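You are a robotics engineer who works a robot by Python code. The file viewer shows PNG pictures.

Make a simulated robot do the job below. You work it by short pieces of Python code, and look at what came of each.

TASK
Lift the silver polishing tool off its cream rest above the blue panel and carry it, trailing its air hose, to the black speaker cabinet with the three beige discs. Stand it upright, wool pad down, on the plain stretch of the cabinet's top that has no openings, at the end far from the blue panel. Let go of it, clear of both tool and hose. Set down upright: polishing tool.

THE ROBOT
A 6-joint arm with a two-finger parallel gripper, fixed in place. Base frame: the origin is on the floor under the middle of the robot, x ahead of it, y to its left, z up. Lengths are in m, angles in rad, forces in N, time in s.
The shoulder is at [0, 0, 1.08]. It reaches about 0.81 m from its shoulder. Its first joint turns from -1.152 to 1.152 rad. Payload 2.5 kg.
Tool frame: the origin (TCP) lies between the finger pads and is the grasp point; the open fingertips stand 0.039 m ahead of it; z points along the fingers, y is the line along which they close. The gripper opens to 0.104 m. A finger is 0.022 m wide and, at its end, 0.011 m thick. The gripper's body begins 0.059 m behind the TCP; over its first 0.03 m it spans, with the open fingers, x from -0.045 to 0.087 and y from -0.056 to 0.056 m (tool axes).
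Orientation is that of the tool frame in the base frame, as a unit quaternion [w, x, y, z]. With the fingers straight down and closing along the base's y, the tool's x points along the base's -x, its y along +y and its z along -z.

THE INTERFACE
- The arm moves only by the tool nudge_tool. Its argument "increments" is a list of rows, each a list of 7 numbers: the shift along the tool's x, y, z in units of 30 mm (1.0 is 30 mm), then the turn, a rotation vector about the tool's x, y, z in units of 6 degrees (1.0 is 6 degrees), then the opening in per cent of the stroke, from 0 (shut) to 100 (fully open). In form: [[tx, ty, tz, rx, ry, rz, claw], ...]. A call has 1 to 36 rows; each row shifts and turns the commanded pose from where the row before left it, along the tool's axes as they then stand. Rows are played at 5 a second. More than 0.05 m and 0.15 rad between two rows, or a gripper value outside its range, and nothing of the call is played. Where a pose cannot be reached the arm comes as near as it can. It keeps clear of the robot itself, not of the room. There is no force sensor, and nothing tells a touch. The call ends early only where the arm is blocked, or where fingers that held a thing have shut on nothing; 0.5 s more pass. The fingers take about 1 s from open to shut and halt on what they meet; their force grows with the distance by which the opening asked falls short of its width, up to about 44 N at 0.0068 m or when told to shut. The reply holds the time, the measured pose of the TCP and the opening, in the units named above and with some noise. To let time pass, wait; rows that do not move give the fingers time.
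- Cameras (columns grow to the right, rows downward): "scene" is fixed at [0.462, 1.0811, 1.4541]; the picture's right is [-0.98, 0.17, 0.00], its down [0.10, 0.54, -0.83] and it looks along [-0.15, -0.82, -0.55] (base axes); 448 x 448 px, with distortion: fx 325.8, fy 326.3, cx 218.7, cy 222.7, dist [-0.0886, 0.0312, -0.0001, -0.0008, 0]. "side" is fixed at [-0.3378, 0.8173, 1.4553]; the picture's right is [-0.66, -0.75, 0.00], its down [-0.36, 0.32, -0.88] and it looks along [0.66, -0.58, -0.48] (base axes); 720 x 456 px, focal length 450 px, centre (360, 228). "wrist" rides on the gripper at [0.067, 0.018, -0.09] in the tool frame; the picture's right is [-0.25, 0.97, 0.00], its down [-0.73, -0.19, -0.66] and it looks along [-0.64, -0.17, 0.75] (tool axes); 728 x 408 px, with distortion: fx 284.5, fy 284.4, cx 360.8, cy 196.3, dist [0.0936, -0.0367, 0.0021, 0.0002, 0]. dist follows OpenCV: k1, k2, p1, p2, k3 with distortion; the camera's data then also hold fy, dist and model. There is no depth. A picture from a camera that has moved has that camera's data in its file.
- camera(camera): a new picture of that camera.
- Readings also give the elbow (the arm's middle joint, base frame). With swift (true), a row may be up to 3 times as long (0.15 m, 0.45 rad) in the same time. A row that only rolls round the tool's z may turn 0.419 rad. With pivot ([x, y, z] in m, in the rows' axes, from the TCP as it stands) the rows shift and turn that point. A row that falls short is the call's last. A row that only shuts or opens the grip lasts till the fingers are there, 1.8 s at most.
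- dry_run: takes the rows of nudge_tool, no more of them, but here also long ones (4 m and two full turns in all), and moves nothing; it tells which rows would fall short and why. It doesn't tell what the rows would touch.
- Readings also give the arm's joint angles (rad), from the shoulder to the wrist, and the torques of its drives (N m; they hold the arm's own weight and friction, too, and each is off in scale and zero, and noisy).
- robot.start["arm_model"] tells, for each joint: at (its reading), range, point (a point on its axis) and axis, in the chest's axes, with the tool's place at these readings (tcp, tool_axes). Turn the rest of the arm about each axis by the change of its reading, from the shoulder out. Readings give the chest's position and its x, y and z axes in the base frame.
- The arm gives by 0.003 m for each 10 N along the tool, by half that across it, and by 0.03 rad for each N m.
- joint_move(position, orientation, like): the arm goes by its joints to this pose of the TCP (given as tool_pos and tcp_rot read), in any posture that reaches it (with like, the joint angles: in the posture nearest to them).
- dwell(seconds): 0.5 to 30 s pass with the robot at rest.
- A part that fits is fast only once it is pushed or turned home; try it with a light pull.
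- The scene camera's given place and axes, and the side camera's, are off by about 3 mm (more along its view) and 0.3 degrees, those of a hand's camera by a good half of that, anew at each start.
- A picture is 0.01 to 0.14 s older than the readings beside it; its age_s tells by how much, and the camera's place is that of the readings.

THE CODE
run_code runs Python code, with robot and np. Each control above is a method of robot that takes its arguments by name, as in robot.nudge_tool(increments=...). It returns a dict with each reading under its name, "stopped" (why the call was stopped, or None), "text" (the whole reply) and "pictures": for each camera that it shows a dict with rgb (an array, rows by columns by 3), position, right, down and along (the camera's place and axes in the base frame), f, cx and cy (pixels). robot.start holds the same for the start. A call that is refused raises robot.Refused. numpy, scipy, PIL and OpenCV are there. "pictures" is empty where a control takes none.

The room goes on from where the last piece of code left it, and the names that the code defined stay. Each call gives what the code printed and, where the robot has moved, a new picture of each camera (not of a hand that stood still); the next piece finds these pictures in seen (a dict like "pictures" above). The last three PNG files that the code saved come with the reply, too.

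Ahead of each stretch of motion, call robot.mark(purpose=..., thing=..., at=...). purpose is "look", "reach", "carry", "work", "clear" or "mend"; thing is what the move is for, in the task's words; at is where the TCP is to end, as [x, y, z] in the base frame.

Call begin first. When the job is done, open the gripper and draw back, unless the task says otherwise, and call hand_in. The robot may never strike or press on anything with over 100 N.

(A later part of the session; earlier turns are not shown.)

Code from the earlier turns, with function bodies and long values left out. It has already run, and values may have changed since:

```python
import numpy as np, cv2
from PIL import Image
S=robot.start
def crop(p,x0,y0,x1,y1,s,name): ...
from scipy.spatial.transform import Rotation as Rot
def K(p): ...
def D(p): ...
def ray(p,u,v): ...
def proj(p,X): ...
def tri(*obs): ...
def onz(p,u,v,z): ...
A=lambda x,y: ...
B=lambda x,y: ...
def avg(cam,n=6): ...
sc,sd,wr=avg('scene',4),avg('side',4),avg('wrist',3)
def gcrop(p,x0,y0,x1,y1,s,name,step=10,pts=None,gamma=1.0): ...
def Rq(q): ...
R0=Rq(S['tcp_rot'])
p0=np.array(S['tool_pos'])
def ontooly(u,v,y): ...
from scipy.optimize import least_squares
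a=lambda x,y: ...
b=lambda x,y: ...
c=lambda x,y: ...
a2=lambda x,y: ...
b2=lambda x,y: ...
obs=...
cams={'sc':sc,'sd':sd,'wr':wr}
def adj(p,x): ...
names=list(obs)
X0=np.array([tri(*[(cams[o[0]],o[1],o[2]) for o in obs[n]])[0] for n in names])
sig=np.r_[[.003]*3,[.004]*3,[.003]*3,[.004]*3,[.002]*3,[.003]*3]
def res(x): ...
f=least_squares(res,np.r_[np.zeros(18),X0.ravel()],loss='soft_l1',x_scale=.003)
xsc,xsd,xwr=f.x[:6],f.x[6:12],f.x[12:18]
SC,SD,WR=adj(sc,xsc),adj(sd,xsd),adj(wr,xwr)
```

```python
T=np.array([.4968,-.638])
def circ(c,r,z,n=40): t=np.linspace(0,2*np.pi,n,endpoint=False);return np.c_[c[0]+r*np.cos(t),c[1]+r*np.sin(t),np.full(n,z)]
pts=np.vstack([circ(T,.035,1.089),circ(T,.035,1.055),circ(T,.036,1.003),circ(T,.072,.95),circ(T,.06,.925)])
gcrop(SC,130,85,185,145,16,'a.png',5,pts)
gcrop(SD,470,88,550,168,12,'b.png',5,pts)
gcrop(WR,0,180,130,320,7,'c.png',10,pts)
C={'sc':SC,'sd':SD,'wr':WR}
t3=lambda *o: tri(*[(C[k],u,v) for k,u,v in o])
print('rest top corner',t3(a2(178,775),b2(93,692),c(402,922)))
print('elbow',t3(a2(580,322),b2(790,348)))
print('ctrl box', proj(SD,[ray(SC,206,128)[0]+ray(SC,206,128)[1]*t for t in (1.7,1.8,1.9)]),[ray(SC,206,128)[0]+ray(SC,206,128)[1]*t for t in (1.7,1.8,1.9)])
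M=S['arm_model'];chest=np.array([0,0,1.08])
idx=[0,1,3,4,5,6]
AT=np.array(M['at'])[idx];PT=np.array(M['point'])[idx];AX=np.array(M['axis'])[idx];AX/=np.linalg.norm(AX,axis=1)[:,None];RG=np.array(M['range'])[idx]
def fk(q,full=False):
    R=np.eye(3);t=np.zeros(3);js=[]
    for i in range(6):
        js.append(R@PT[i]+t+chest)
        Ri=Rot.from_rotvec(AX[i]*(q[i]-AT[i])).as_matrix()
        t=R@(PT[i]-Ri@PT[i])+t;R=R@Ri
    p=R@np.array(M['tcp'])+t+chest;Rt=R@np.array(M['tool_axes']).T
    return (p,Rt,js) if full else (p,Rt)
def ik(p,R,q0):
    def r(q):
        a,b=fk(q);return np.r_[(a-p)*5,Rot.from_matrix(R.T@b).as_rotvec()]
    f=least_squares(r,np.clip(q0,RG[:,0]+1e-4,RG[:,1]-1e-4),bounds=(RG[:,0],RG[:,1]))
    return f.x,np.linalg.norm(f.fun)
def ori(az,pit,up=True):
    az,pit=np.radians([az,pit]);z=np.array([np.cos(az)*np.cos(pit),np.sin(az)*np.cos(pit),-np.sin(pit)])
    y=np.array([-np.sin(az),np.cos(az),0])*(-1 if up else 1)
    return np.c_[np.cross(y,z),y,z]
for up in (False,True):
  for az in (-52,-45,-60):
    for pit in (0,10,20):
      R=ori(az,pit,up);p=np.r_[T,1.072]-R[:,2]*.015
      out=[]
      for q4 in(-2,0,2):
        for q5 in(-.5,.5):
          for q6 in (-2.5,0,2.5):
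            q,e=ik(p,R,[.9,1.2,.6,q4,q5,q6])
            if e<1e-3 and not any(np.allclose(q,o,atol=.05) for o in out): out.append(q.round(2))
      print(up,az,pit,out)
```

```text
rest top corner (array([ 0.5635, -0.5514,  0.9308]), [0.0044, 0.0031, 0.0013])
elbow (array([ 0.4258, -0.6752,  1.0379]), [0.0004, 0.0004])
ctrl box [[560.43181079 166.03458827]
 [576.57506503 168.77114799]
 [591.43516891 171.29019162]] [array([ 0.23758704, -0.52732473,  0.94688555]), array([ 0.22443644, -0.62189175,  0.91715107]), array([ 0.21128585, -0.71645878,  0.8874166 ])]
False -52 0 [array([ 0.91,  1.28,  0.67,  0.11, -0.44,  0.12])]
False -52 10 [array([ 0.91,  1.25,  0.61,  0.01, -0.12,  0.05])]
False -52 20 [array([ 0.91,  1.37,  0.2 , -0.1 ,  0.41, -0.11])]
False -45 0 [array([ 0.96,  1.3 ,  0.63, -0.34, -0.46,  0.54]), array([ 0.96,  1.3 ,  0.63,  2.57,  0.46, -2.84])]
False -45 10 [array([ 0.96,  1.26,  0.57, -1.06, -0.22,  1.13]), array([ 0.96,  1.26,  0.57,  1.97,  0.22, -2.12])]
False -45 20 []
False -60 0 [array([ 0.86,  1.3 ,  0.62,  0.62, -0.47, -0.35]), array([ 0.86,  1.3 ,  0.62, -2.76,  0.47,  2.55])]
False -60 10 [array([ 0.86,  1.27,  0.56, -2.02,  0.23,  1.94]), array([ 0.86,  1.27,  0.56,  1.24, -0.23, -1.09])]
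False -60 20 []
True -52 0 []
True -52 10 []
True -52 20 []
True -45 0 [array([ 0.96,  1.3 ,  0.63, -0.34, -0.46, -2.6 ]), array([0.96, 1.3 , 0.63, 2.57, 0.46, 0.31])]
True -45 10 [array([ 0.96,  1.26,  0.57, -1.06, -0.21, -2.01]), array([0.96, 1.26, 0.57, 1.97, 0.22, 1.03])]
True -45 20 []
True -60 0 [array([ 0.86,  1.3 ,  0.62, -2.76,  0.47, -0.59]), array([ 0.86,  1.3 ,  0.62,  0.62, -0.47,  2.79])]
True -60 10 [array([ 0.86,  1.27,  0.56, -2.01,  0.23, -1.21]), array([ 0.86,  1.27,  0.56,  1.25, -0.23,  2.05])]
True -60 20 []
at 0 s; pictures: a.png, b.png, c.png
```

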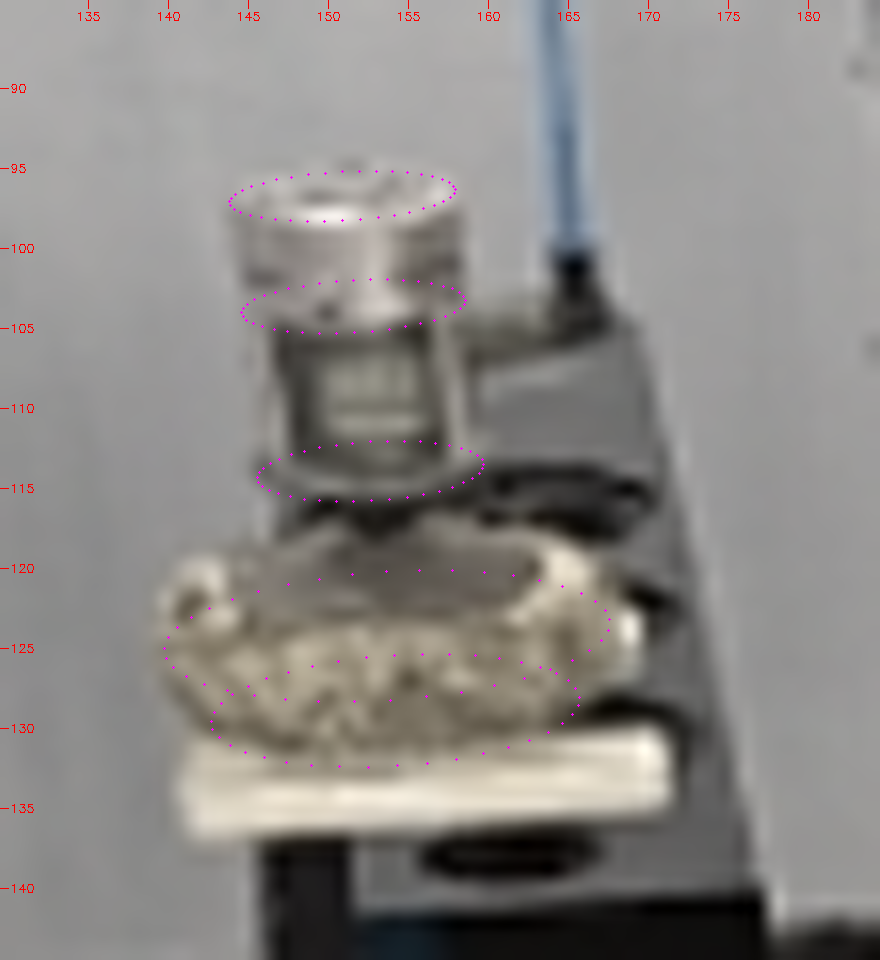

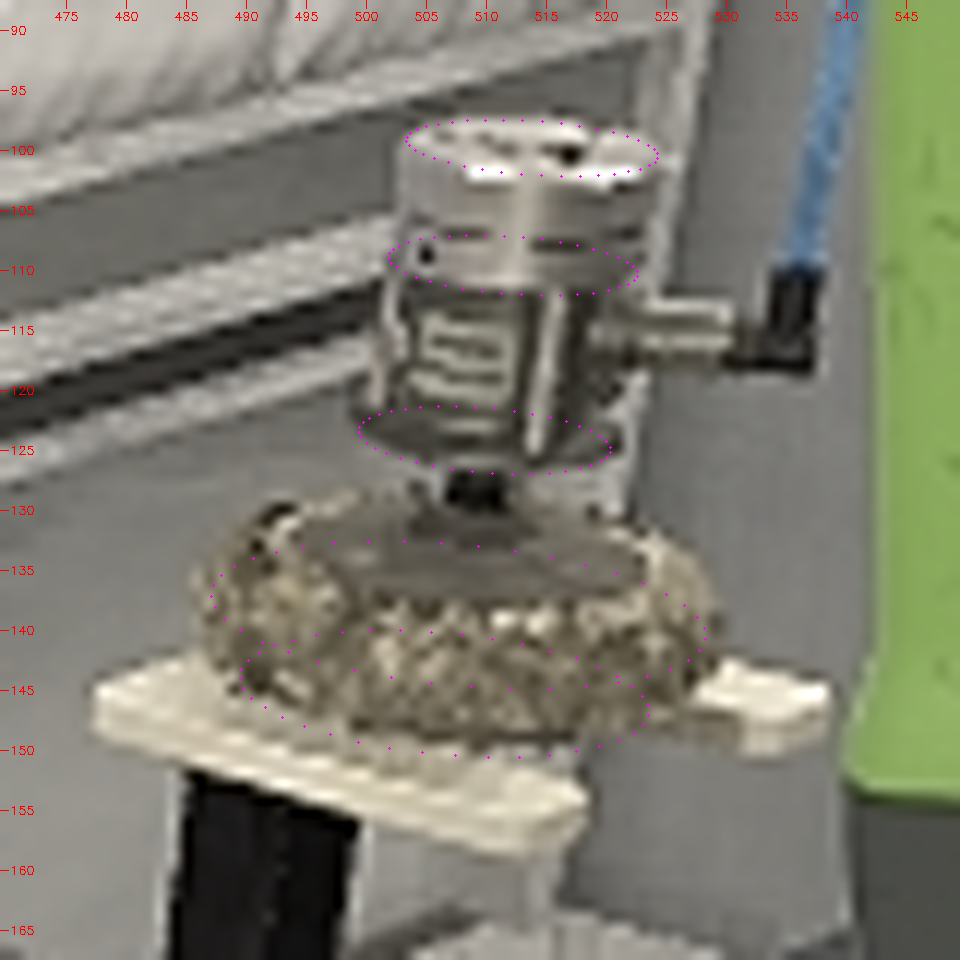

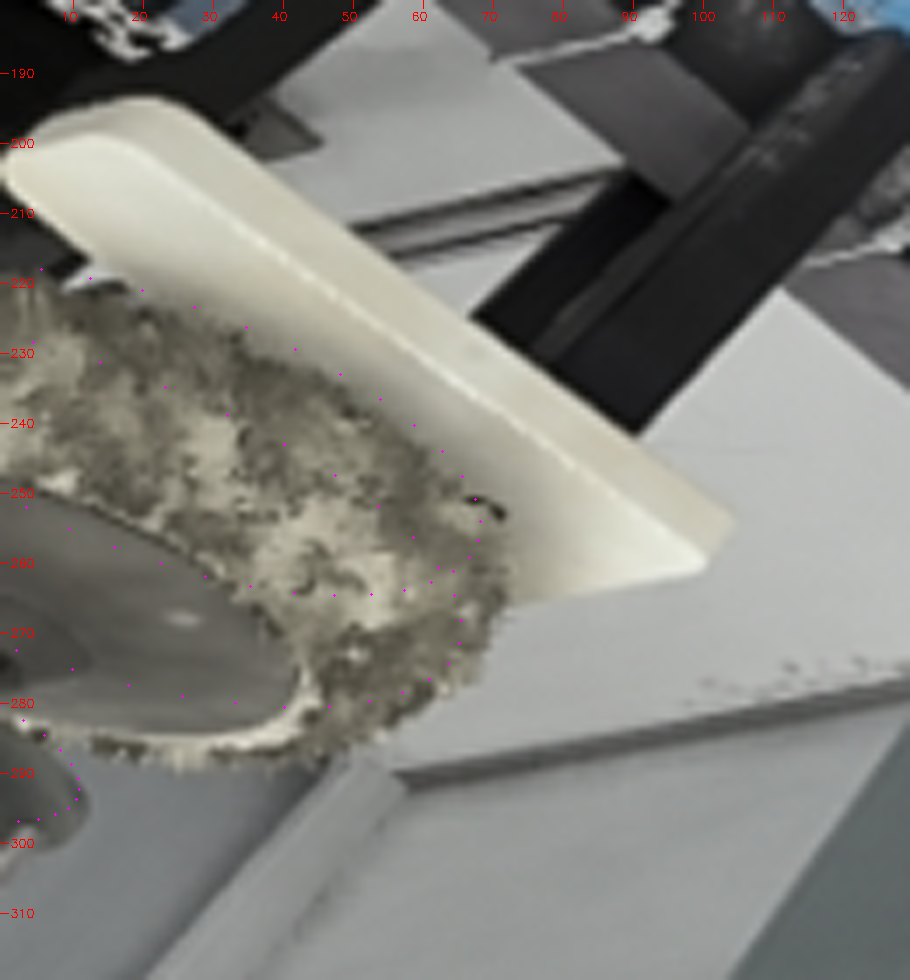

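```python
def ontoolx(u,v,x):
    o,d=ray(wr,u,v);o=R0.T@(o-p0);d=R0.T@d
    return (o+d*(x-o[0])/d[0]).round(4)
for u,v in [(990,158),(1035,205),(1082,214),(1130,265),(1250,360),(1383,480)]: print(ontoolx(u/2-.5,v/2-.5,.011))
hs=np.array([(317,300),(312,250),(300,205),(275,168),(245,153),(222,170),(208,220),(195,290),(175,345),(150,378),(122,389),(95,375),(65,330),(50,260),(43,150),(35,0)])/3+[59.5,-.5]
hd=np.array([(828,440),(842,350),(845,270),(825,205),(780,155),(710,132),(650,147),(600,195),(540,275),(440,385),(345,435),(240,461),(170,447),(120,390),(100,300),(108,200),(130,90),(153,0)])/4+[329.5,-.5]
hdd=np.vstack([np.linspace(hd[i],hd[i+1],15,endpoint=False) for i in range(len(hd)-1)])
for h in hs:
    e=[tri((SC,*h),(SD,*g)) for g in hdd];er=np.array([x[1][0] for x in e])
    print(h.round(),[(i,e[i][0].round(2).tolist()) for i in range(len(er)) if er[i]<.006 and er[i]<=er[max(0,i-6):i+7].min()])
Rg=ori(-52,0,False)
pre=np.r_[T,1.072]-Rg[:,2]*.125
qp,e=ik(pre,Rg,[.9,1,1.2,.1,-.7,.1]);print(pre,qp,e)
for s in np.linspace(0,1,9): 
    p,R=fk(AT+(qp-AT)*s);print(p.round(3),R[:,2].round(2))
def rows_to(p,R,poses,claws):
    rows=[]
    for (p1,R1),cl in zip(poses,claws):
        rows.append([*(R.T@(p1-p)/.03),*(Rot.from_matrix(R.T@R1).as_rotvec()/np.radians(6)),cl]);p,R=p1,R1
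    return [[float(x) for x in r] for r in rows]
n=24;ss=(1-np.cos(np.pi*np.arange(1,n+1)/n))/2
poses=[fk(AT+(qp-AT)*s) for s in ss]
rows=rows_to(p0,R0,poses,np.linspace(100,86,n))
print(np.abs(rows).max(0))
print(robot.dry_run(increments=rows)['text'])
```

```text
[0.011  0.0597 0.033 ]
[0.011  0.0596 0.0096]
[0.011  0.0642 0.003 ]
[ 0.011   0.0632 -0.0137]
[ 0.011   0.0644 -0.0362]
[ 0.011   0.0644 -0.0537]
[165. 100.] [(0, [0.43, -0.68, 1.06]), (137, [0.44, -0.14, 1.18]), (201, [0.44, 0.13, 1.24])]
[164.  83.] [(17, [0.43, -0.67, 1.15]), (125, [0.44, -0.22, 1.22]), (215, [0.44, 0.14, 1.29])]
[160.  68.] [(35, [0.44, -0.66, 1.22]), (111, [0.45, -0.3, 1.27]), (226, [0.45, 0.13, 1.33])]
[151.  56.] [(56, [0.48, -0.63, 1.28]), (94, [0.47, -0.4, 1.3]), (234, [0.47, 0.1, 1.35])]
[141.  50.] [(75, [0.52, -0.57, 1.31]), (238, [0.5, 0.08, 1.36])]
[134.  56.] [(57, [0.57, -0.78, 1.26]), (93, [0.55, -0.52, 1.29]), (235, [0.52, 0.06, 1.35])]
[129.  73.] [(32, [0.62, -1.01, 1.15]), (113, [0.58, -0.48, 1.23]), (224, [0.54, 0.05, 1.3])]
[124.  96.] [(8, [0.68, -1.16, 0.99]), (130, [0.6, -0.4, 1.15]), (208, [0.56, 0.04, 1.24])]
[118. 114.] [(147, [0.63, -0.3, 1.1]), (194, [0.59, -0.01, 1.17])]
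[110. 126.] [(163, [0.66, -0.2, 1.08]), (180, [0.64, -0.1, 1.11])]
[100. 129.] [(165, [0.7, -0.23, 1.07])]
[ 91. 124.] [(156, [0.76, -0.37, 1.05]), (186, [0.71, -0.14, 1.11])]
[ 81. 110.] [(2, [1.18, -2.15, 0.69]), (135, [0.85, -0.67, 1.04]), (202, [0.73, -0.12, 1.17])]
[76. 86.] [(24, [1.17, -2.09, 0.91]), (120, [0.9, -0.89, 1.12]), (219, [0.73, -0.11, 1.25])]
[74. 50.] [(242, [0.71, -0.12, 1.36])]
[71. -0.] []
[ 0.41984232 -0.53949866  1.072     ] [ 0.91024014  0.91664177  1.51585079  0.26515124 -1.00641551  0.27111415] 7.89241920854578e-10
[ 0.33  -0.016  1.163] [ 0. -0. -1.]
[ 0.391 -0.067  1.137] [ 0.17 -0.05 -0.98]
[ 0.444 -0.126  1.116] [ 0.34 -0.12 -0.93]
[ 0.485 -0.193  1.1  ] [ 0.49 -0.21 -0.84]
[ 0.51  -0.267  1.088] [ 0.61 -0.33 -0.72]
[ 0.516 -0.343  1.081] [ 0.69 -0.46 -0.56]
[ 0.502 -0.417  1.077] [ 0.71 -0.59 -0.39]
[ 0.469 -0.485  1.075] [ 0.68 -0.7  -0.19]
[ 0.42  -0.539  1.072] [ 0.62 -0.79  0.  ]
[  0.70945981   1.13913794   0.68837149   0.46352989   0.97903062
   0.52042484 100.        ]
every row is in reach
at 0 s; pictures: scene, wrist, side
```

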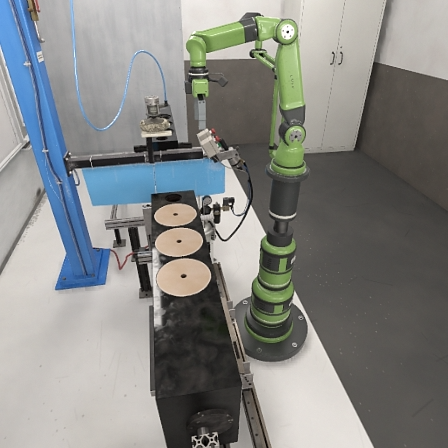

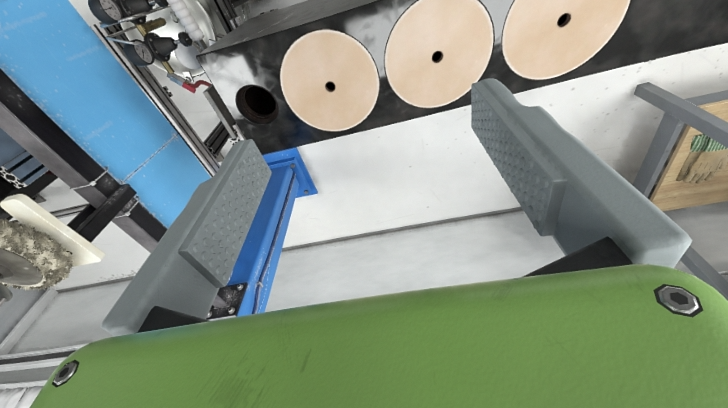

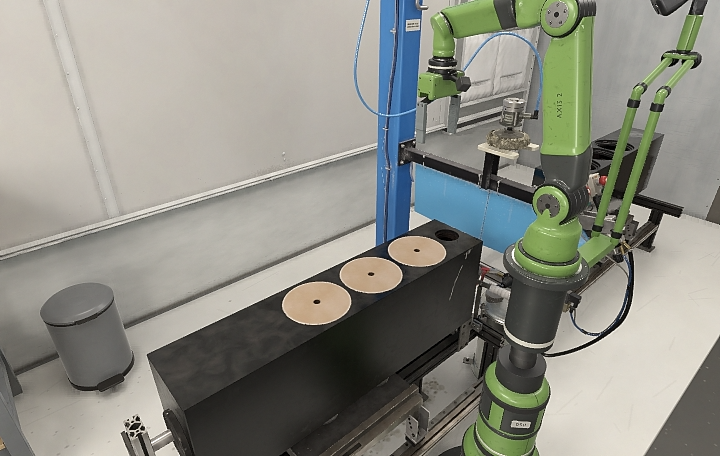

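```python
hose=np.array([[.43,-.675,1.06],[.44,-.66,1.22],[.52,-.57,1.31],[.58,-.48,1.23],[.6,-.4,1.15],[.63,-.3,1.1],[.68,-.21,1.07],[.73,-.12,1.17],[.71,-.12,1.36]])
hh=np.vstack([np.linspace(hose[i],hose[i+1],10) for i in range(len(hose)-1)])
hand=np.array([[x,y,z] for x in(-.011,.011) for y in(-.064,.064) for z in(.039,0,-.05)]+[[x,y,z] for x in(-.045,.1) for y in(-.08,.08) for z in(-.06,-.12)])
pre=np.r_[T,1.072]-Rg[:,2]*.15
qp,e=ik(pre,Rg,[.9,1,1.2,.1,-.7,.1])
cl=[];zm=[]
for s in np.linspace(0,1,40):
    p,R=fk(AT+(qp-AT)*s);H=p+hand@R.T;cl.append(np.linalg.norm(H[:,None]-hh,axis=2).min());zm.append(H[:,2].min())
print(qp,min(cl),min(zm))
def quat(R): x=Rot.from_matrix(R).as_quat();return [float(v) for v in (x[3],*x[:3])]
if min(cl)>.05:
    robot.mark(purpose='reach',thing='polishing tool',at=pre.tolist())
    r=robot.joint_move(position=pre.tolist(),orientation=quat(Rg),like=np.insert(qp,2,0).tolist());print(r['text'])
```

```text
[ 0.91038578  0.86319775  1.64660171  0.29387274 -1.09939306  0.29957091] 0.07170078884650086 0.9719998804000536
time_s: 3.9
tool_pos: [0.4035, -0.5211, 1.0716]
tcp_rot: [0.636, 0.31, 0.636, -0.309]
opening: 0.1044
joint angles: [0.913, 0.862, 0.0, 1.646, 0.284, -1.096, 0.304]
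joint torques: [-0.9, -13.72, -0.83, -4.28, -0.06, -1.03, 0.06]
elbow: [0.1671, -0.214, 1.2725]
chest position: [0.0005, -0.0008, 1.0806]
chest axes: [[1.0, 0.0, 0.0], [0.0, 1.0, 0.0], [0.0, 0.0, 1.0]]
at 4 s; pictures: scene, wrist, side
```

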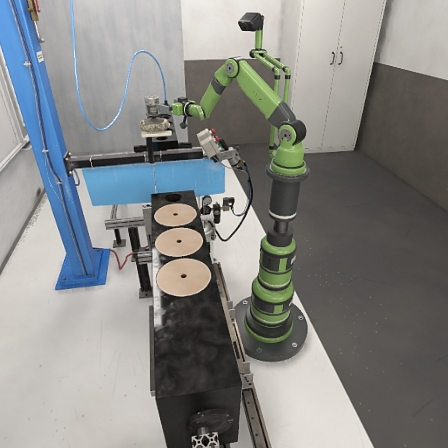

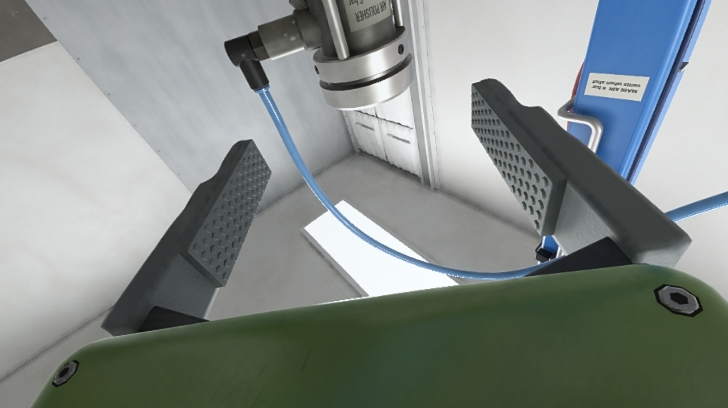

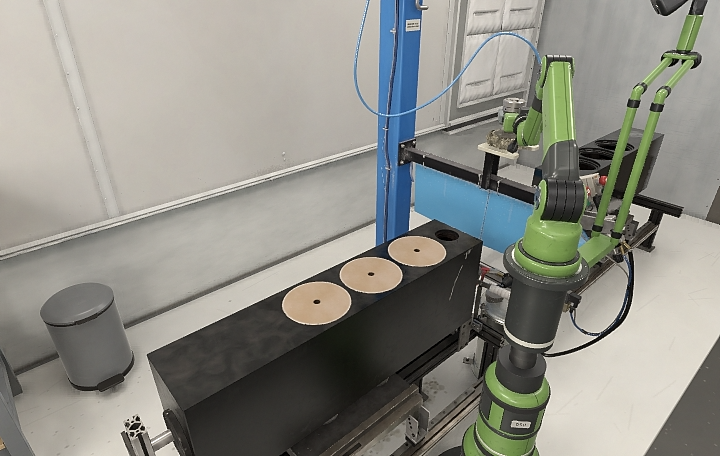

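```python
def wadj(p,R):
    Q=R@R0.T;return adj(p,np.r_[Q@xwr[:3],Q@xwr[3:]])
w1=seen['wrist'];R1=Rq(r['tcp_rot']);p1=np.array(r['tool_pos']);W1=wadj(w1,R1)
pts=np.vstack([circ(T,.036,1.089),circ(T,.036,1.055),[[.4266,-.6726,1.0616],[.4258,-.6752,1.0379],[.5041,-.6024,1.0628]]])
gcrop(W1,210,0,440,140,6,'a.png',10,pts)
gcrop(adj(seen['scene'],xsc),130,85,215,150,12,'b.png',5,p1+hand[:12]@R1.T)
```

```text
at 4 s; pictures: a.png, b.png
```

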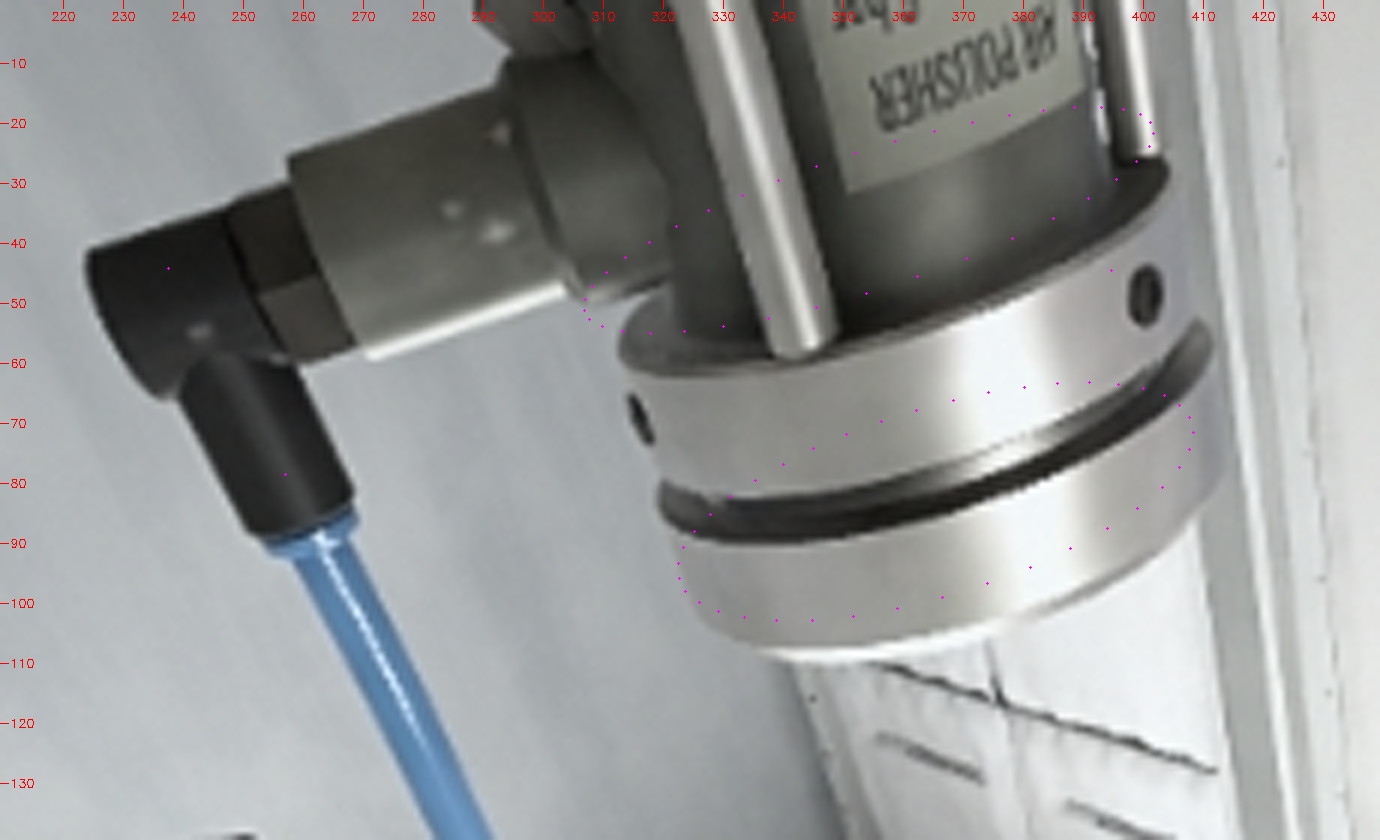

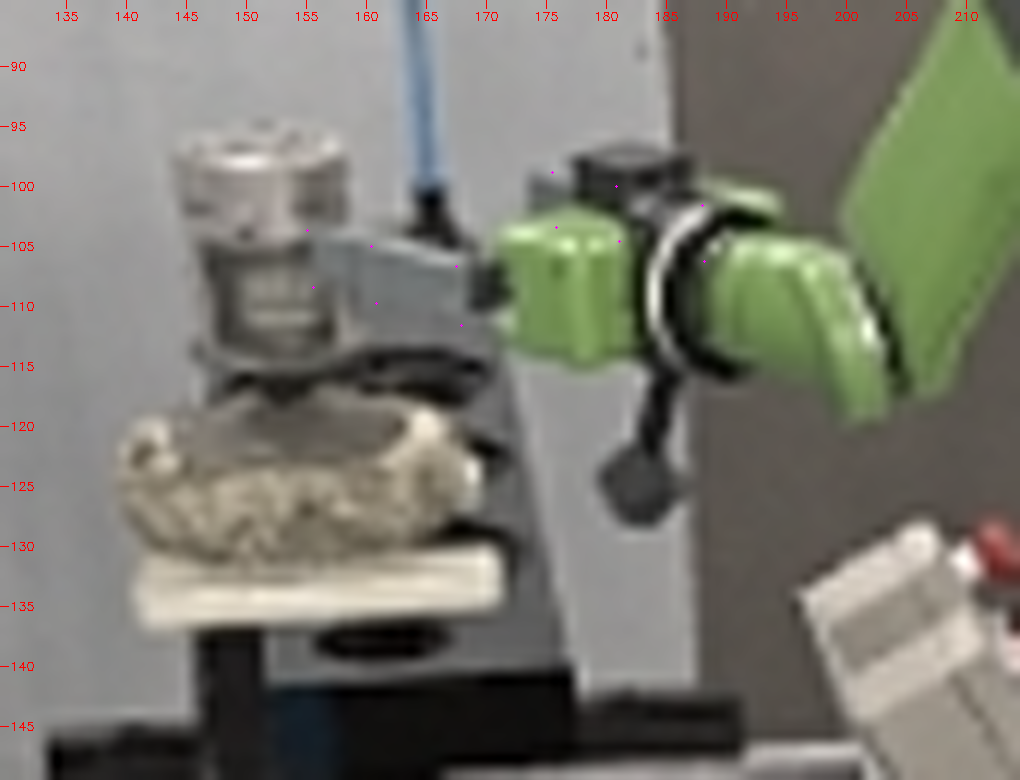

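```python
g=lambda x,y:(210+x/6-.5,y/6-.5)
rim1=[g(*x) for x in[(618,348),(630,366),(660,375),(720,376),(800,363),(900,338),(1000,300),(1100,244),(1150,201),(1169,172),(635,310)]]
print('dot',tri((SC,*a2(328,309)[1:]),(SD,*b2(427,254)[1:]),(W1,*g(1145,296))))
print('hose0',tri((SC,*a2(571,248)[1:]),(SD,*b2(798,268)[1:]),(W1,*g(300,510))))
for rad in (.034,.035,.036,.037):
    f=least_squares(lambda x:[np.linalg.norm((lambda o,d:(o+d*(x[2]-o[2])/d[2])[:2])(*ray(W1,*u))-x[:2])-rad for u in rim1],[*T,1.058])
    c_=f.x;print(rad,c_.round(4),(R1.T@(c_-p1)).round(4),np.abs(f.fun).max().round(4))
    def zc(u):
        o,d=ray(W1,*u);A_=d[:2]@d[:2];B_=d[:2]@(o-c_)[:2];C_=((o-c_)[:2]**2).sum()-rad**2
        return round(o[2]+d[2]*(-B_-np.sqrt(B_**2-A_*C_))/A_,4)
    print([zc(g(*u)) for u in[(940,470),(953,515),(985,625)]])
```

```text
dot (array([ 0.503 , -0.5975,  1.0643]), [0.0011, 0.0017, 0.0011])
hose0 (array([ 0.4254, -0.6681,  1.0634]), [0.0016, 0.0012, 0.0014])
0.034 [ 0.493  -0.6306  1.0584] [0.0131 0.0028 0.1414] 0.001
[np.float64(1.0726), np.float64(1.0777), np.float64(1.0911)]
0.035 [ 0.4968 -0.6362  1.0599] [0.0116 0.0024 0.1482] 0.0011
[np.float64(1.0745), np.float64(1.0798), np.float64(1.0935)]
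0.036 [ 0.5007 -0.6419  1.0614] [0.0101 0.0019 0.155 ] 0.0011
[np.float64(1.0764), np.float64(1.0818), np.float64(1.096)]
0.037 [ 0.5045 -0.6476  1.0629] [0.0086 0.0014 0.1619] 0.0011
[np.float64(1.0783), np.float64(1.0839), np.float64(1.0985)]
at 4 s; pictures: none, as the robot has not moved
```

```python
d=np.array([-.0045,.0026,.133]);n=10
ss=np.diff(np.r_[0,(1-np.cos(np.pi*np.arange(1,n+1)/n))/2])
rows=[[*(d*s/.03).tolist(),0,0,0,float(max(86,100-4*(i+1)))] for i,s in enumerate(ss)]
dr=robot.dry_run(increments=rows)['text'];print(dr)
pc=pre+Rg@d;Rc=Rg.copy()
if 'every row' in dr:
    robot.mark(purpose='reach',thing='polishing tool',at=pc.tolist())
    r=robot.nudge_tool(increments=rows);print(r['text'],pc)
```

```text
every row is in reach
time_s: 6.2
tool_pos: [0.489, -0.6232, 1.0758]
tcp_rot: [0.635, 0.311, 0.636, -0.308]
opening: 0.089
joint angles: [0.906, 1.26, 0.0, 0.709, 0.112, -0.457, 0.122]
joint torques: [-0.16, -17.48, -0.97, -5.54, -0.08, -1.04, 0.0]
elbow: [0.2003, -0.2553, 1.1535]
joints allow a turn about the tool's z of: [2.793, -3.142]
chest position: [0.0005, -0.0008, 1.0806]
chest axes: [[1.0, 0.0, 0.0], [0.0, 1.0, 0.0], [0.0, 0.0, 1.0]] [ 0.48838258 -0.6230031   1.0765    ]
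at 6 s; pictures: scene, wrist, side
```

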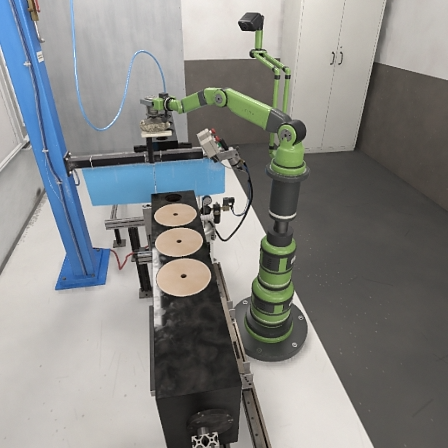

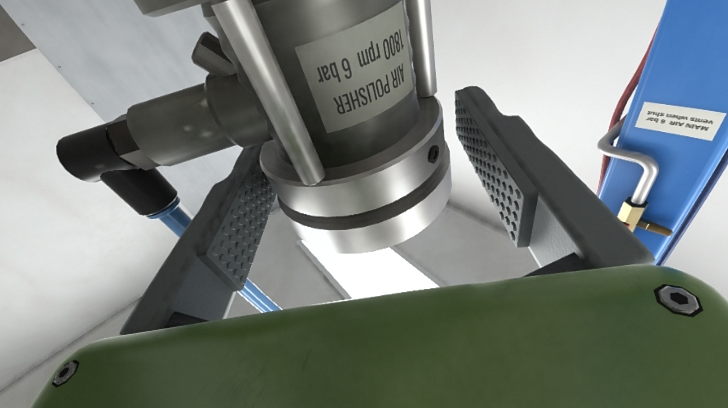

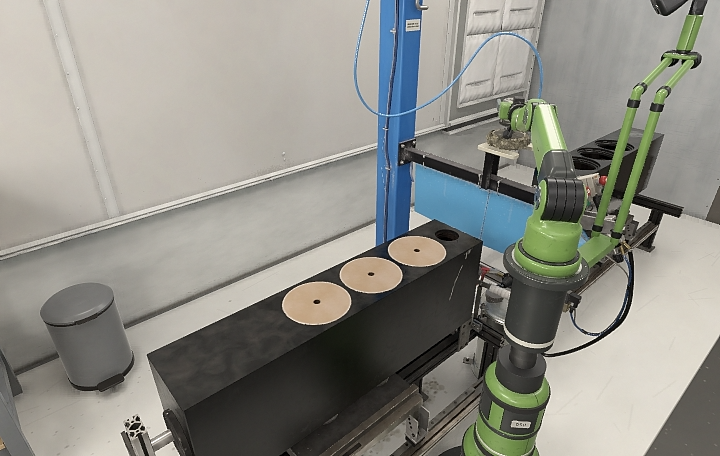

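```python
w2=seen['wrist'];R2=Rq(r['tcp_rot']);p2=np.array(r['tool_pos']);W2=wadj(w2,R2);tq0=r['joint torques']
rim2=[(259,158),(265,173),(285,183),(310,186),(340,182),(370,173),(400,158),(425,139),(440,118),(441,105)]
def rr(W,rim,x): return [np.linalg.norm((lambda o,d:(o+d*(x[2]-o[2])/d[2])[:2])(*ray(W,*u))-x[:2])-x[3] for u in rim]
f=least_squares(lambda x:rr(W1,rim1,x)+[3*v for v in rr(W2,rim2,x)],[*T,1.058,.035])
print(f.x.round(4),np.abs(f.fun).max(),(R2.T@(f.x[:3]-p2)).round(4));cap=f.x
print(tri((W1,*g(1145,296)),(W2,433.5,154)))
gcrop(W2,170,60,560,300,3,'a.png',20,np.vstack([circ(cap,cap[3],cap[2],80),circ(cap,cap[3],cap[2]+.033,80)]))
```

```text
[ 0.4953 -0.6348  1.0588  0.0364] 0.0032240947143112875 [ 0.0169 -0.0022  0.0131]
(array([ 0.5052, -0.5988,  1.0657]), [0.0, 0.0])
at 6 s; pictures: a.png
```

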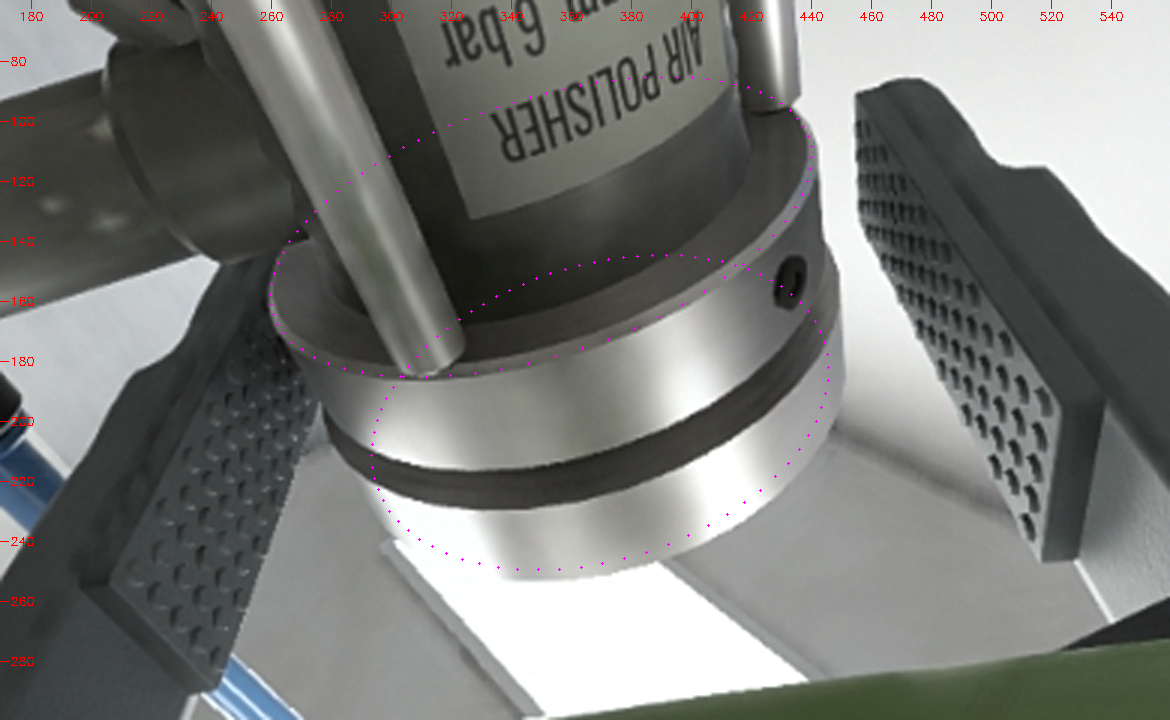

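```python
r=robot.nudge_tool(increments=[[0,0,0,0,0,0,0]]);print(r['text']);rg=r
if r['opening']>.06:
    robot.mark(purpose='carry',thing='polishing tool',at=(pc+[0,0,.04]).tolist())
    poses=[(pc+[0,0,h],Rc) for h in(.005,.015,.027,.036,.04)]
    r=robot.nudge_tool(increments=rows_to(pc,Rc,poses,[0]*5));pc=poses[-1][0];print(r['text'],pc)
    Image.fromarray(np.vstack([rg['pictures']['wrist']['rgb'],r['pictures']['wrist']['rgb']])).save('a.png')
    gcrop(adj(r['pictures']['scene'],xsc),125,70,205,145,12,'b.png',5)
```

```text
time_s: 7.4
tool_pos: [0.489, -0.6234, 1.0761]
tcp_rot: [0.636, 0.311, 0.636, -0.308]
opening: 0.0729
joint angles: [0.906, 1.26, 0.0, 0.707, 0.115, -0.457, 0.12]
joint torques: [-0.81, -17.22, -1.22, -5.35, -0.02, -0.97, -0.02]
elbow: [0.2003, -0.2553, 1.1535]
joints allow a turn about the tool's z of: [2.793, -3.142]
chest position: [0.0005, -0.0008, 1.0806]
chest axes: [[1.0, 0.0, 0.0], [0.0, 1.0, 0.0], [0.0, 0.0, 1.0]]
time_s: 8.8
tool_pos: [0.489, -0.6229, 1.1141]
tcp_rot: [0.634, 0.311, 0.638, -0.306]
opening: 0.0729
joint angles: [0.906, 1.203, 0.0, 0.684, 0.089, -0.356, 0.094]
joint torques: [-0.63, -26.15, -0.99, -10.61, -0.03, -3.01, -0.05]
elbow: [0.1978, -0.2495, 1.1754]
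joints allow a turn about the tool's z of: [2.967, -3.142]
chest position: [0.0006, -0.001, 1.0806]
chest axes: [[1.0, 0.0, -0.0001], [0.0, 1.0, 0.0002], [0.0001, -0.0002, 1.0]] [ 0.48838258 -0.6230031   1.1165    ]
Traceback (most recent call last):
  File "code13", line 7, in <module>
    Image.fromarray(np.vstack([rg['pictures']['wrist']['rgb'],r['pictures']['wrist']['rgb']])).save('a.png')
                               ~~~~~~~~~~~~~~^^^^^^^^^
KeyError: 'wrist'
at 9 s; pictures: scene, wrist, side
```

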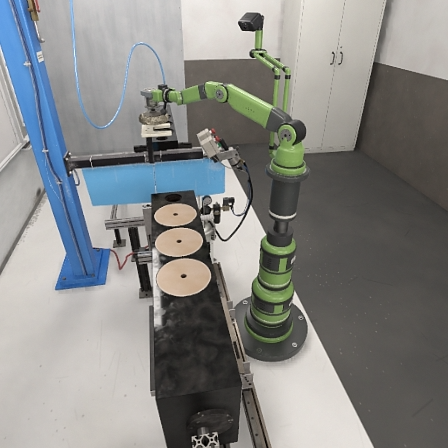

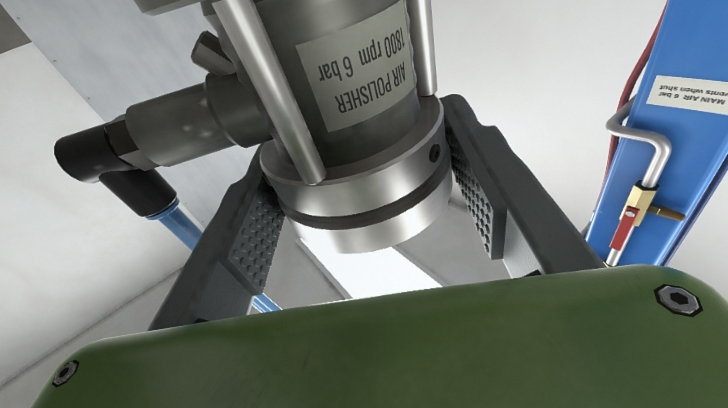

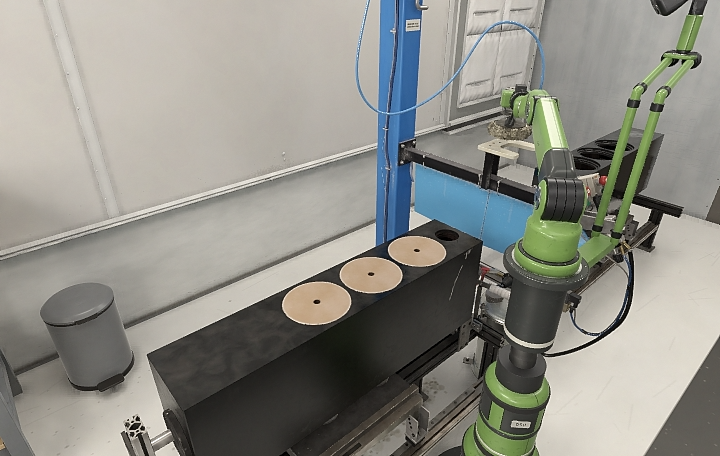

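```python
lift=dict(seen)
goal=np.array([.437,.522]);azE=50.
Re=ori(azE,0,False);pe=np.r_[goal,.905]-Re[:,2]*.013
n=36;poses=[];q=np.array(r['joint angles'])[idx];qs=[]
sm=lambda t:(lambda u:u*u*(3-2*u))(np.clip(t,0,1))
v=np.minimum(1,np.minimum(np.arange(n)+.5,n-np.arange(n)-.5)/8);v=np.sin(v*np.pi/2);ss=np.cumsum(v)/v.sum()
for s in ss:
    p=pc+(pe-pc)*s;p[2]=pc[2]+(pe[2]-pc[2])*(.6*sm((s-.2)/.8)+.4*max(0,(s-.2)/.8)**2)
    azr=np.degrees(np.arctan2(p[1],p[0]));azl=-52+(azE+52)*s
    w=.5*np.sin(np.pi*s)**.5 if s<.9999 else 0
    R=ori(azl+(azr-azl)*w,0,False);poses.append((p,R));q,e=ik(p,R,q);qs.append(np.r_[p,q,e])
print(np.array(qs)[::3].round(2))
rows=rows_to(pc,Rc,poses,[0]*n);print(np.abs(rows).max(0))
dr=robot.dry_run(increments=rows)['text'];print(dr)
if 'every row' in dr and max(x[-1] for x in qs)<1e-3:
    robot.mark(purpose='carry',thing='polishing tool',at=[pe[0],pe[1],.863])
    r=robot.nudge_tool(increments=rows);pc,Rc=poses[-1];print(r['text'],pc)
```

```text
[[ 0.49 -0.62  1.12  0.9   1.18  0.72  0.09 -0.39  0.1   0.  ]
 [ 0.49 -0.57  1.12  0.88  1.01  1.11  0.07 -0.64  0.24  0.  ]
 [ 0.48 -0.47  1.12  0.81  0.8   1.57  0.1  -0.94  0.35  0.  ]
 [ 0.47 -0.36  1.12  0.69  0.64  1.94  0.16 -1.19  0.41  0.  ]
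 [ 0.47 -0.24  1.1   0.54  0.55  2.21  0.25 -1.42  0.46  0.  ]
 [ 0.46 -0.13  1.08  0.33  0.56  2.4   0.38 -1.68  0.53  0.  ]
 [ 0.46 -0.02  1.05  0.07  0.66  2.49  0.55 -1.92  0.62  0.  ]
 [ 0.45  0.09  1.02 -0.2   0.79  2.46  0.69 -2.07  0.7   0.  ]
 [ 0.44  0.21  0.99 -0.45  0.92  2.31  0.73 -2.04  0.69  0.  ]
 [ 0.44  0.32  0.95 -0.65  1.05  2.06  0.66 -1.87  0.59  0.  ]
 [ 0.43  0.43  0.92 -0.79  1.18  1.75  0.53 -1.62  0.47  0.  ]
 [ 0.43  0.5   0.91 -0.86  1.28  1.49  0.42 -1.41  0.4   0.  ]]
[0.39205981 1.25420661 0.86029799 0.67706532 0.         0.
 0.        ]
every row is in reach
time_s: 16.4
tool_pos: [0.4269, 0.5124, 0.905]
tcp_rot: [0.637, -0.301, 0.644, 0.298]
opening: 0.0729
joint angles: [-0.874, 1.297, 0.0, 1.433, 0.382, -1.356, 0.384]
joint torques: [-0.36, -23.57, -0.78, -6.73, -0.08, -2.72, -0.13]
elbow: [0.2054, 0.2461, 1.1438]
joints allow a turn about the tool's z of: [2.618, -3.316]
chest position: [0.0006, -0.0007, 1.0806]
chest axes: [[1.0, 0.0, -0.0001], [0.0, 1.0, -0.0001], [0.0001, 0.0001, 1.0]] [0.42864376 0.51204142 0.905     ]
at 16 s; pictures: scene, wrist, side
```

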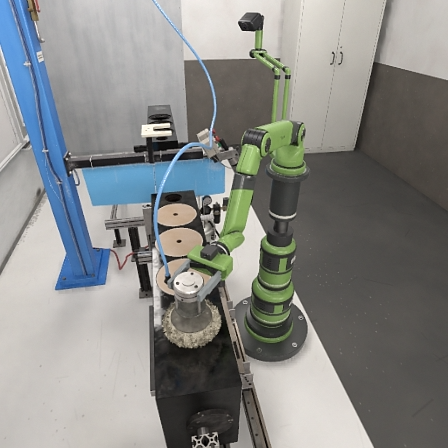

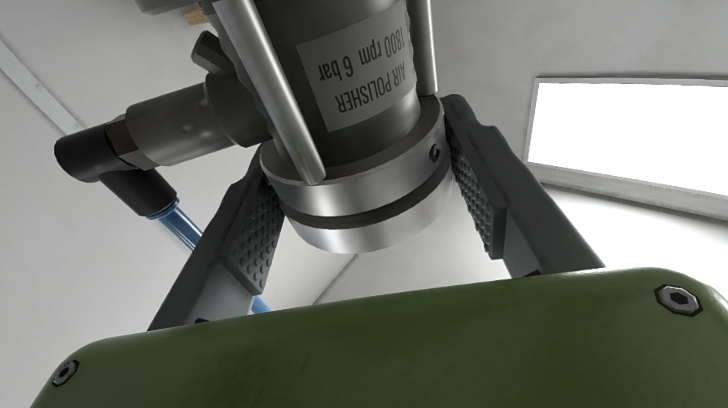

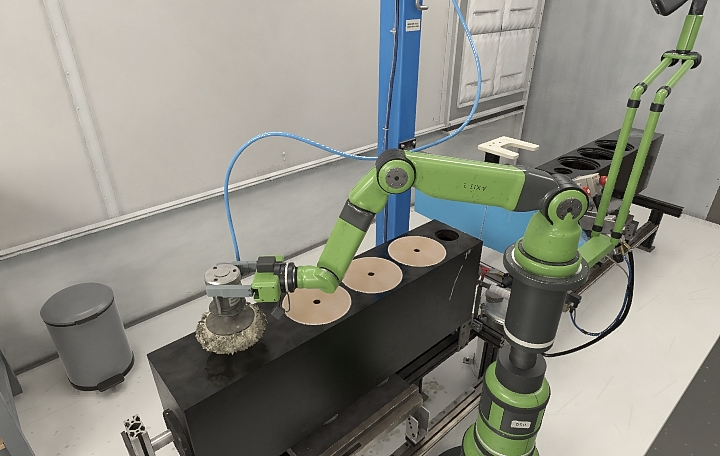

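```python
S3,D3=adj(seen['scene'],xsc),adj(seen['side'],xsd)
R3=Rq(r['tcp_rot']);p3=np.array(r['tool_pos']);ax=p3+R3[:,2]*.013
pts=np.vstack([circ(ax,.0365,ax[2]+.017),circ(ax,.06,ax[2]-.143)])
gcrop(S3,145,235,255,400,6,'a.png',10,pts,.7)
gcrop(D3,140,235,310,420,6,'b.png',10,pts,.7)
rest=np.array([onz(WR,*u,.932) for u in[(100.5,260),(20,200),(60,229),(0,204),(75,265)]]);print(rest)
gcrop(D3,470,125,550,168,12,'c.png',5,rest)
for z in(.925,.93,.935,.94): print(z,onz(WR,60,229,z),onz(SD,*b2(300,752)[1:],z),onz(SC,*a2(420,778)[1:],z))
```

```text
[[ 0.5613 -0.5459  0.932 ]
 [ 0.417  -0.541   0.932 ]
 [ 0.4801 -0.5408  0.932 ]
 [ 0.4155 -0.5768  0.932 ]
 [ 0.5614 -0.5984  0.932 ]]
0.925 [ 0.4848 -0.5526  0.925 ] [ 0.494  -0.5582  0.925 ] [ 0.4901 -0.5642  0.925 ]
0.93 [ 0.4814 -0.5442  0.93  ] [ 0.4862 -0.5452  0.93  ] [ 0.4899 -0.5486  0.93  ]
0.935 [ 0.4781 -0.5357  0.935 ] [ 0.4783 -0.5323  0.935 ] [ 0.4896 -0.533   0.935 ]
0.94 [ 0.4747 -0.5272  0.94  ] [ 0.4705 -0.5193  0.94  ] [ 0.4893 -0.5174  0.94  ]
at 16 s; pictures: a.png, b.png, c.png
```

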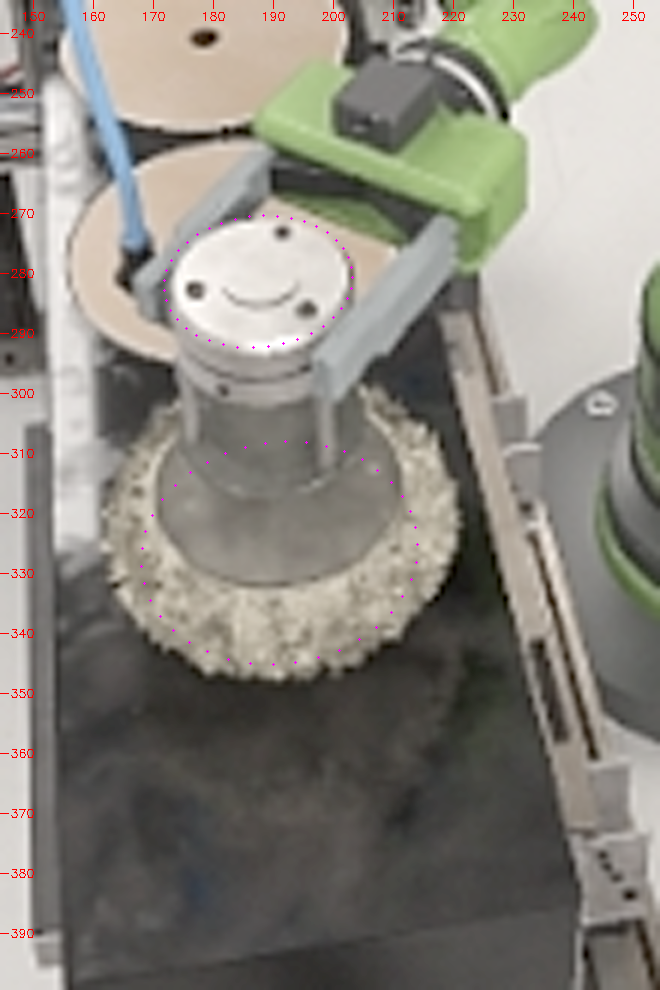

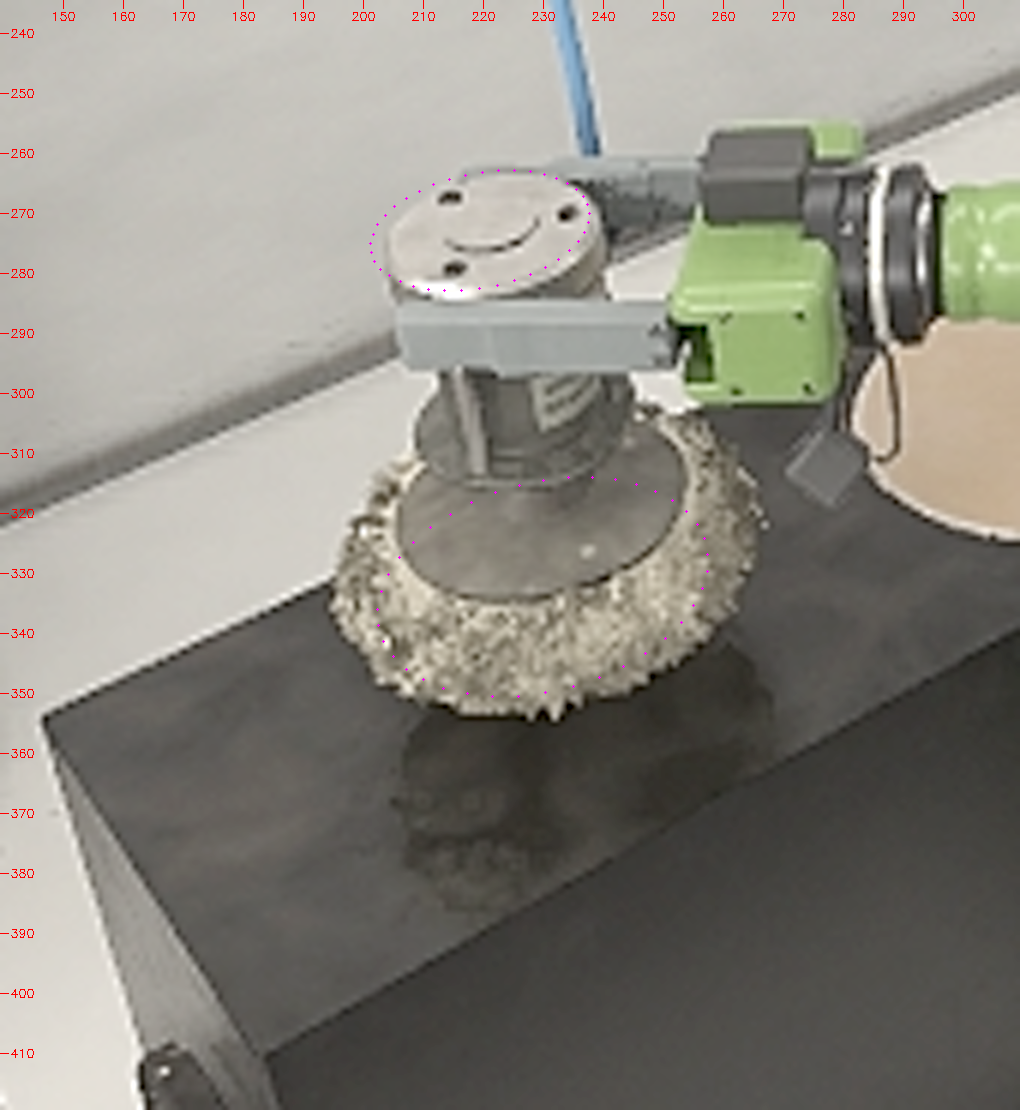

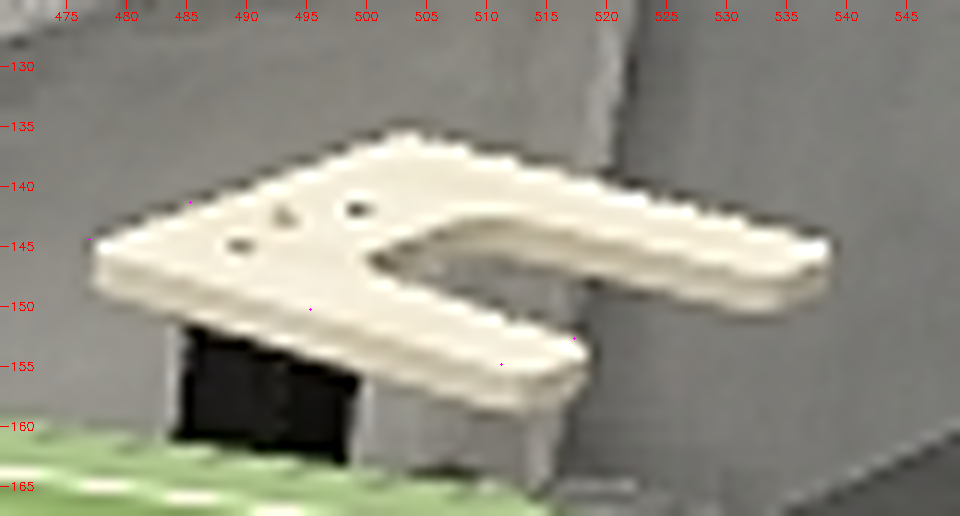

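```python
poses=[(np.r_[pc[:2],z],Rc) for z in(.900,.890,.879,.871,.866,.863,.8605)]
robot.mark(purpose='carry',thing='polishing tool',at=poses[-1][0].tolist())
r=robot.nudge_tool(increments=rows_to(pc,Rc,poses,[0]*7));pc=poses[-1][0];print(r['text'],pc)
```

```text
time_s: 18.4
tool_pos: [0.4306, 0.5129, 0.8686]
tcp_rot: [0.642, -0.299, 0.639, 0.302]
opening: 0.0729
joint angles: [-0.871, 1.417, 0.0, 1.323, 0.389, -1.391, 0.401]
joint torques: [-0.7, -12.77, -1.13, -2.71, -0.15, -0.65, -0.16]
elbow: [0.2099, 0.2533, 1.1013]
joints allow a turn about the tool's z of: [2.618, -3.316]
chest position: [0.0005, -0.0009, 1.0806]
chest axes: [[1.0, 0.0, 0.0], [0.0, 1.0, 0.0001], [0.0, -0.0001, 1.0]] [0.42864376 0.51204142 0.8605    ]
at 19 s; pictures: scene, wrist, side
```

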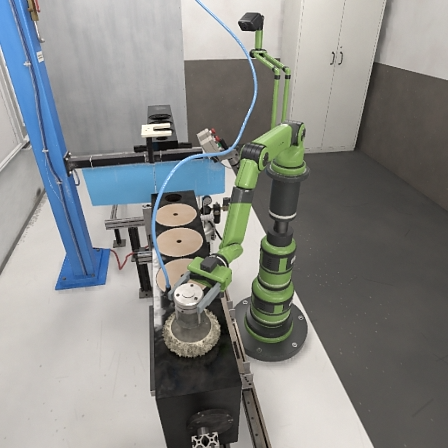

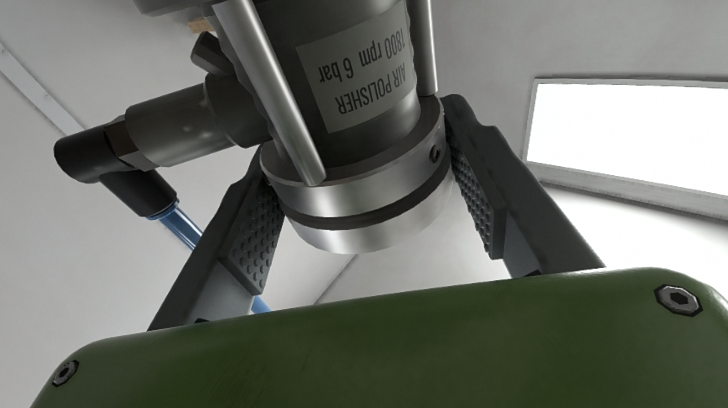

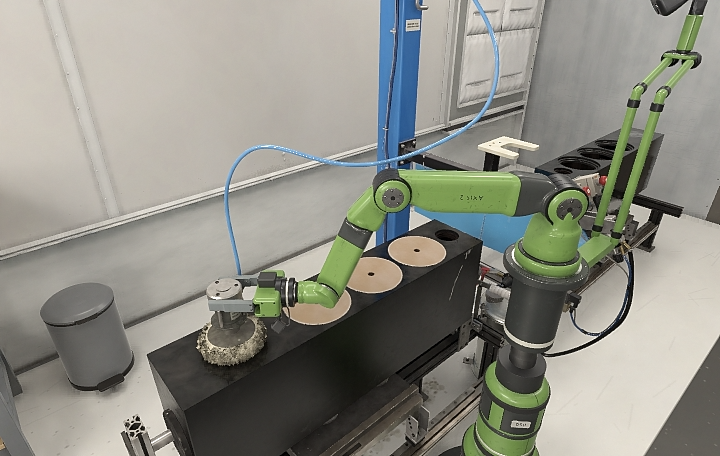

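```python
ra=robot.camera(camera='scene');rb=robot.camera(camera='side');print(rb['text'])
S4,D4=adj(ra['pictures']['scene'],xsc),adj(rb['pictures']['side'],xsd)
gcrop(S4,130,0,320,310,4,'a.png',20)
gcrop(D4,200,0,540,300,4,'b.png',20)
```

```text
taken
at 21 s; pictures: a.png, b.png
```

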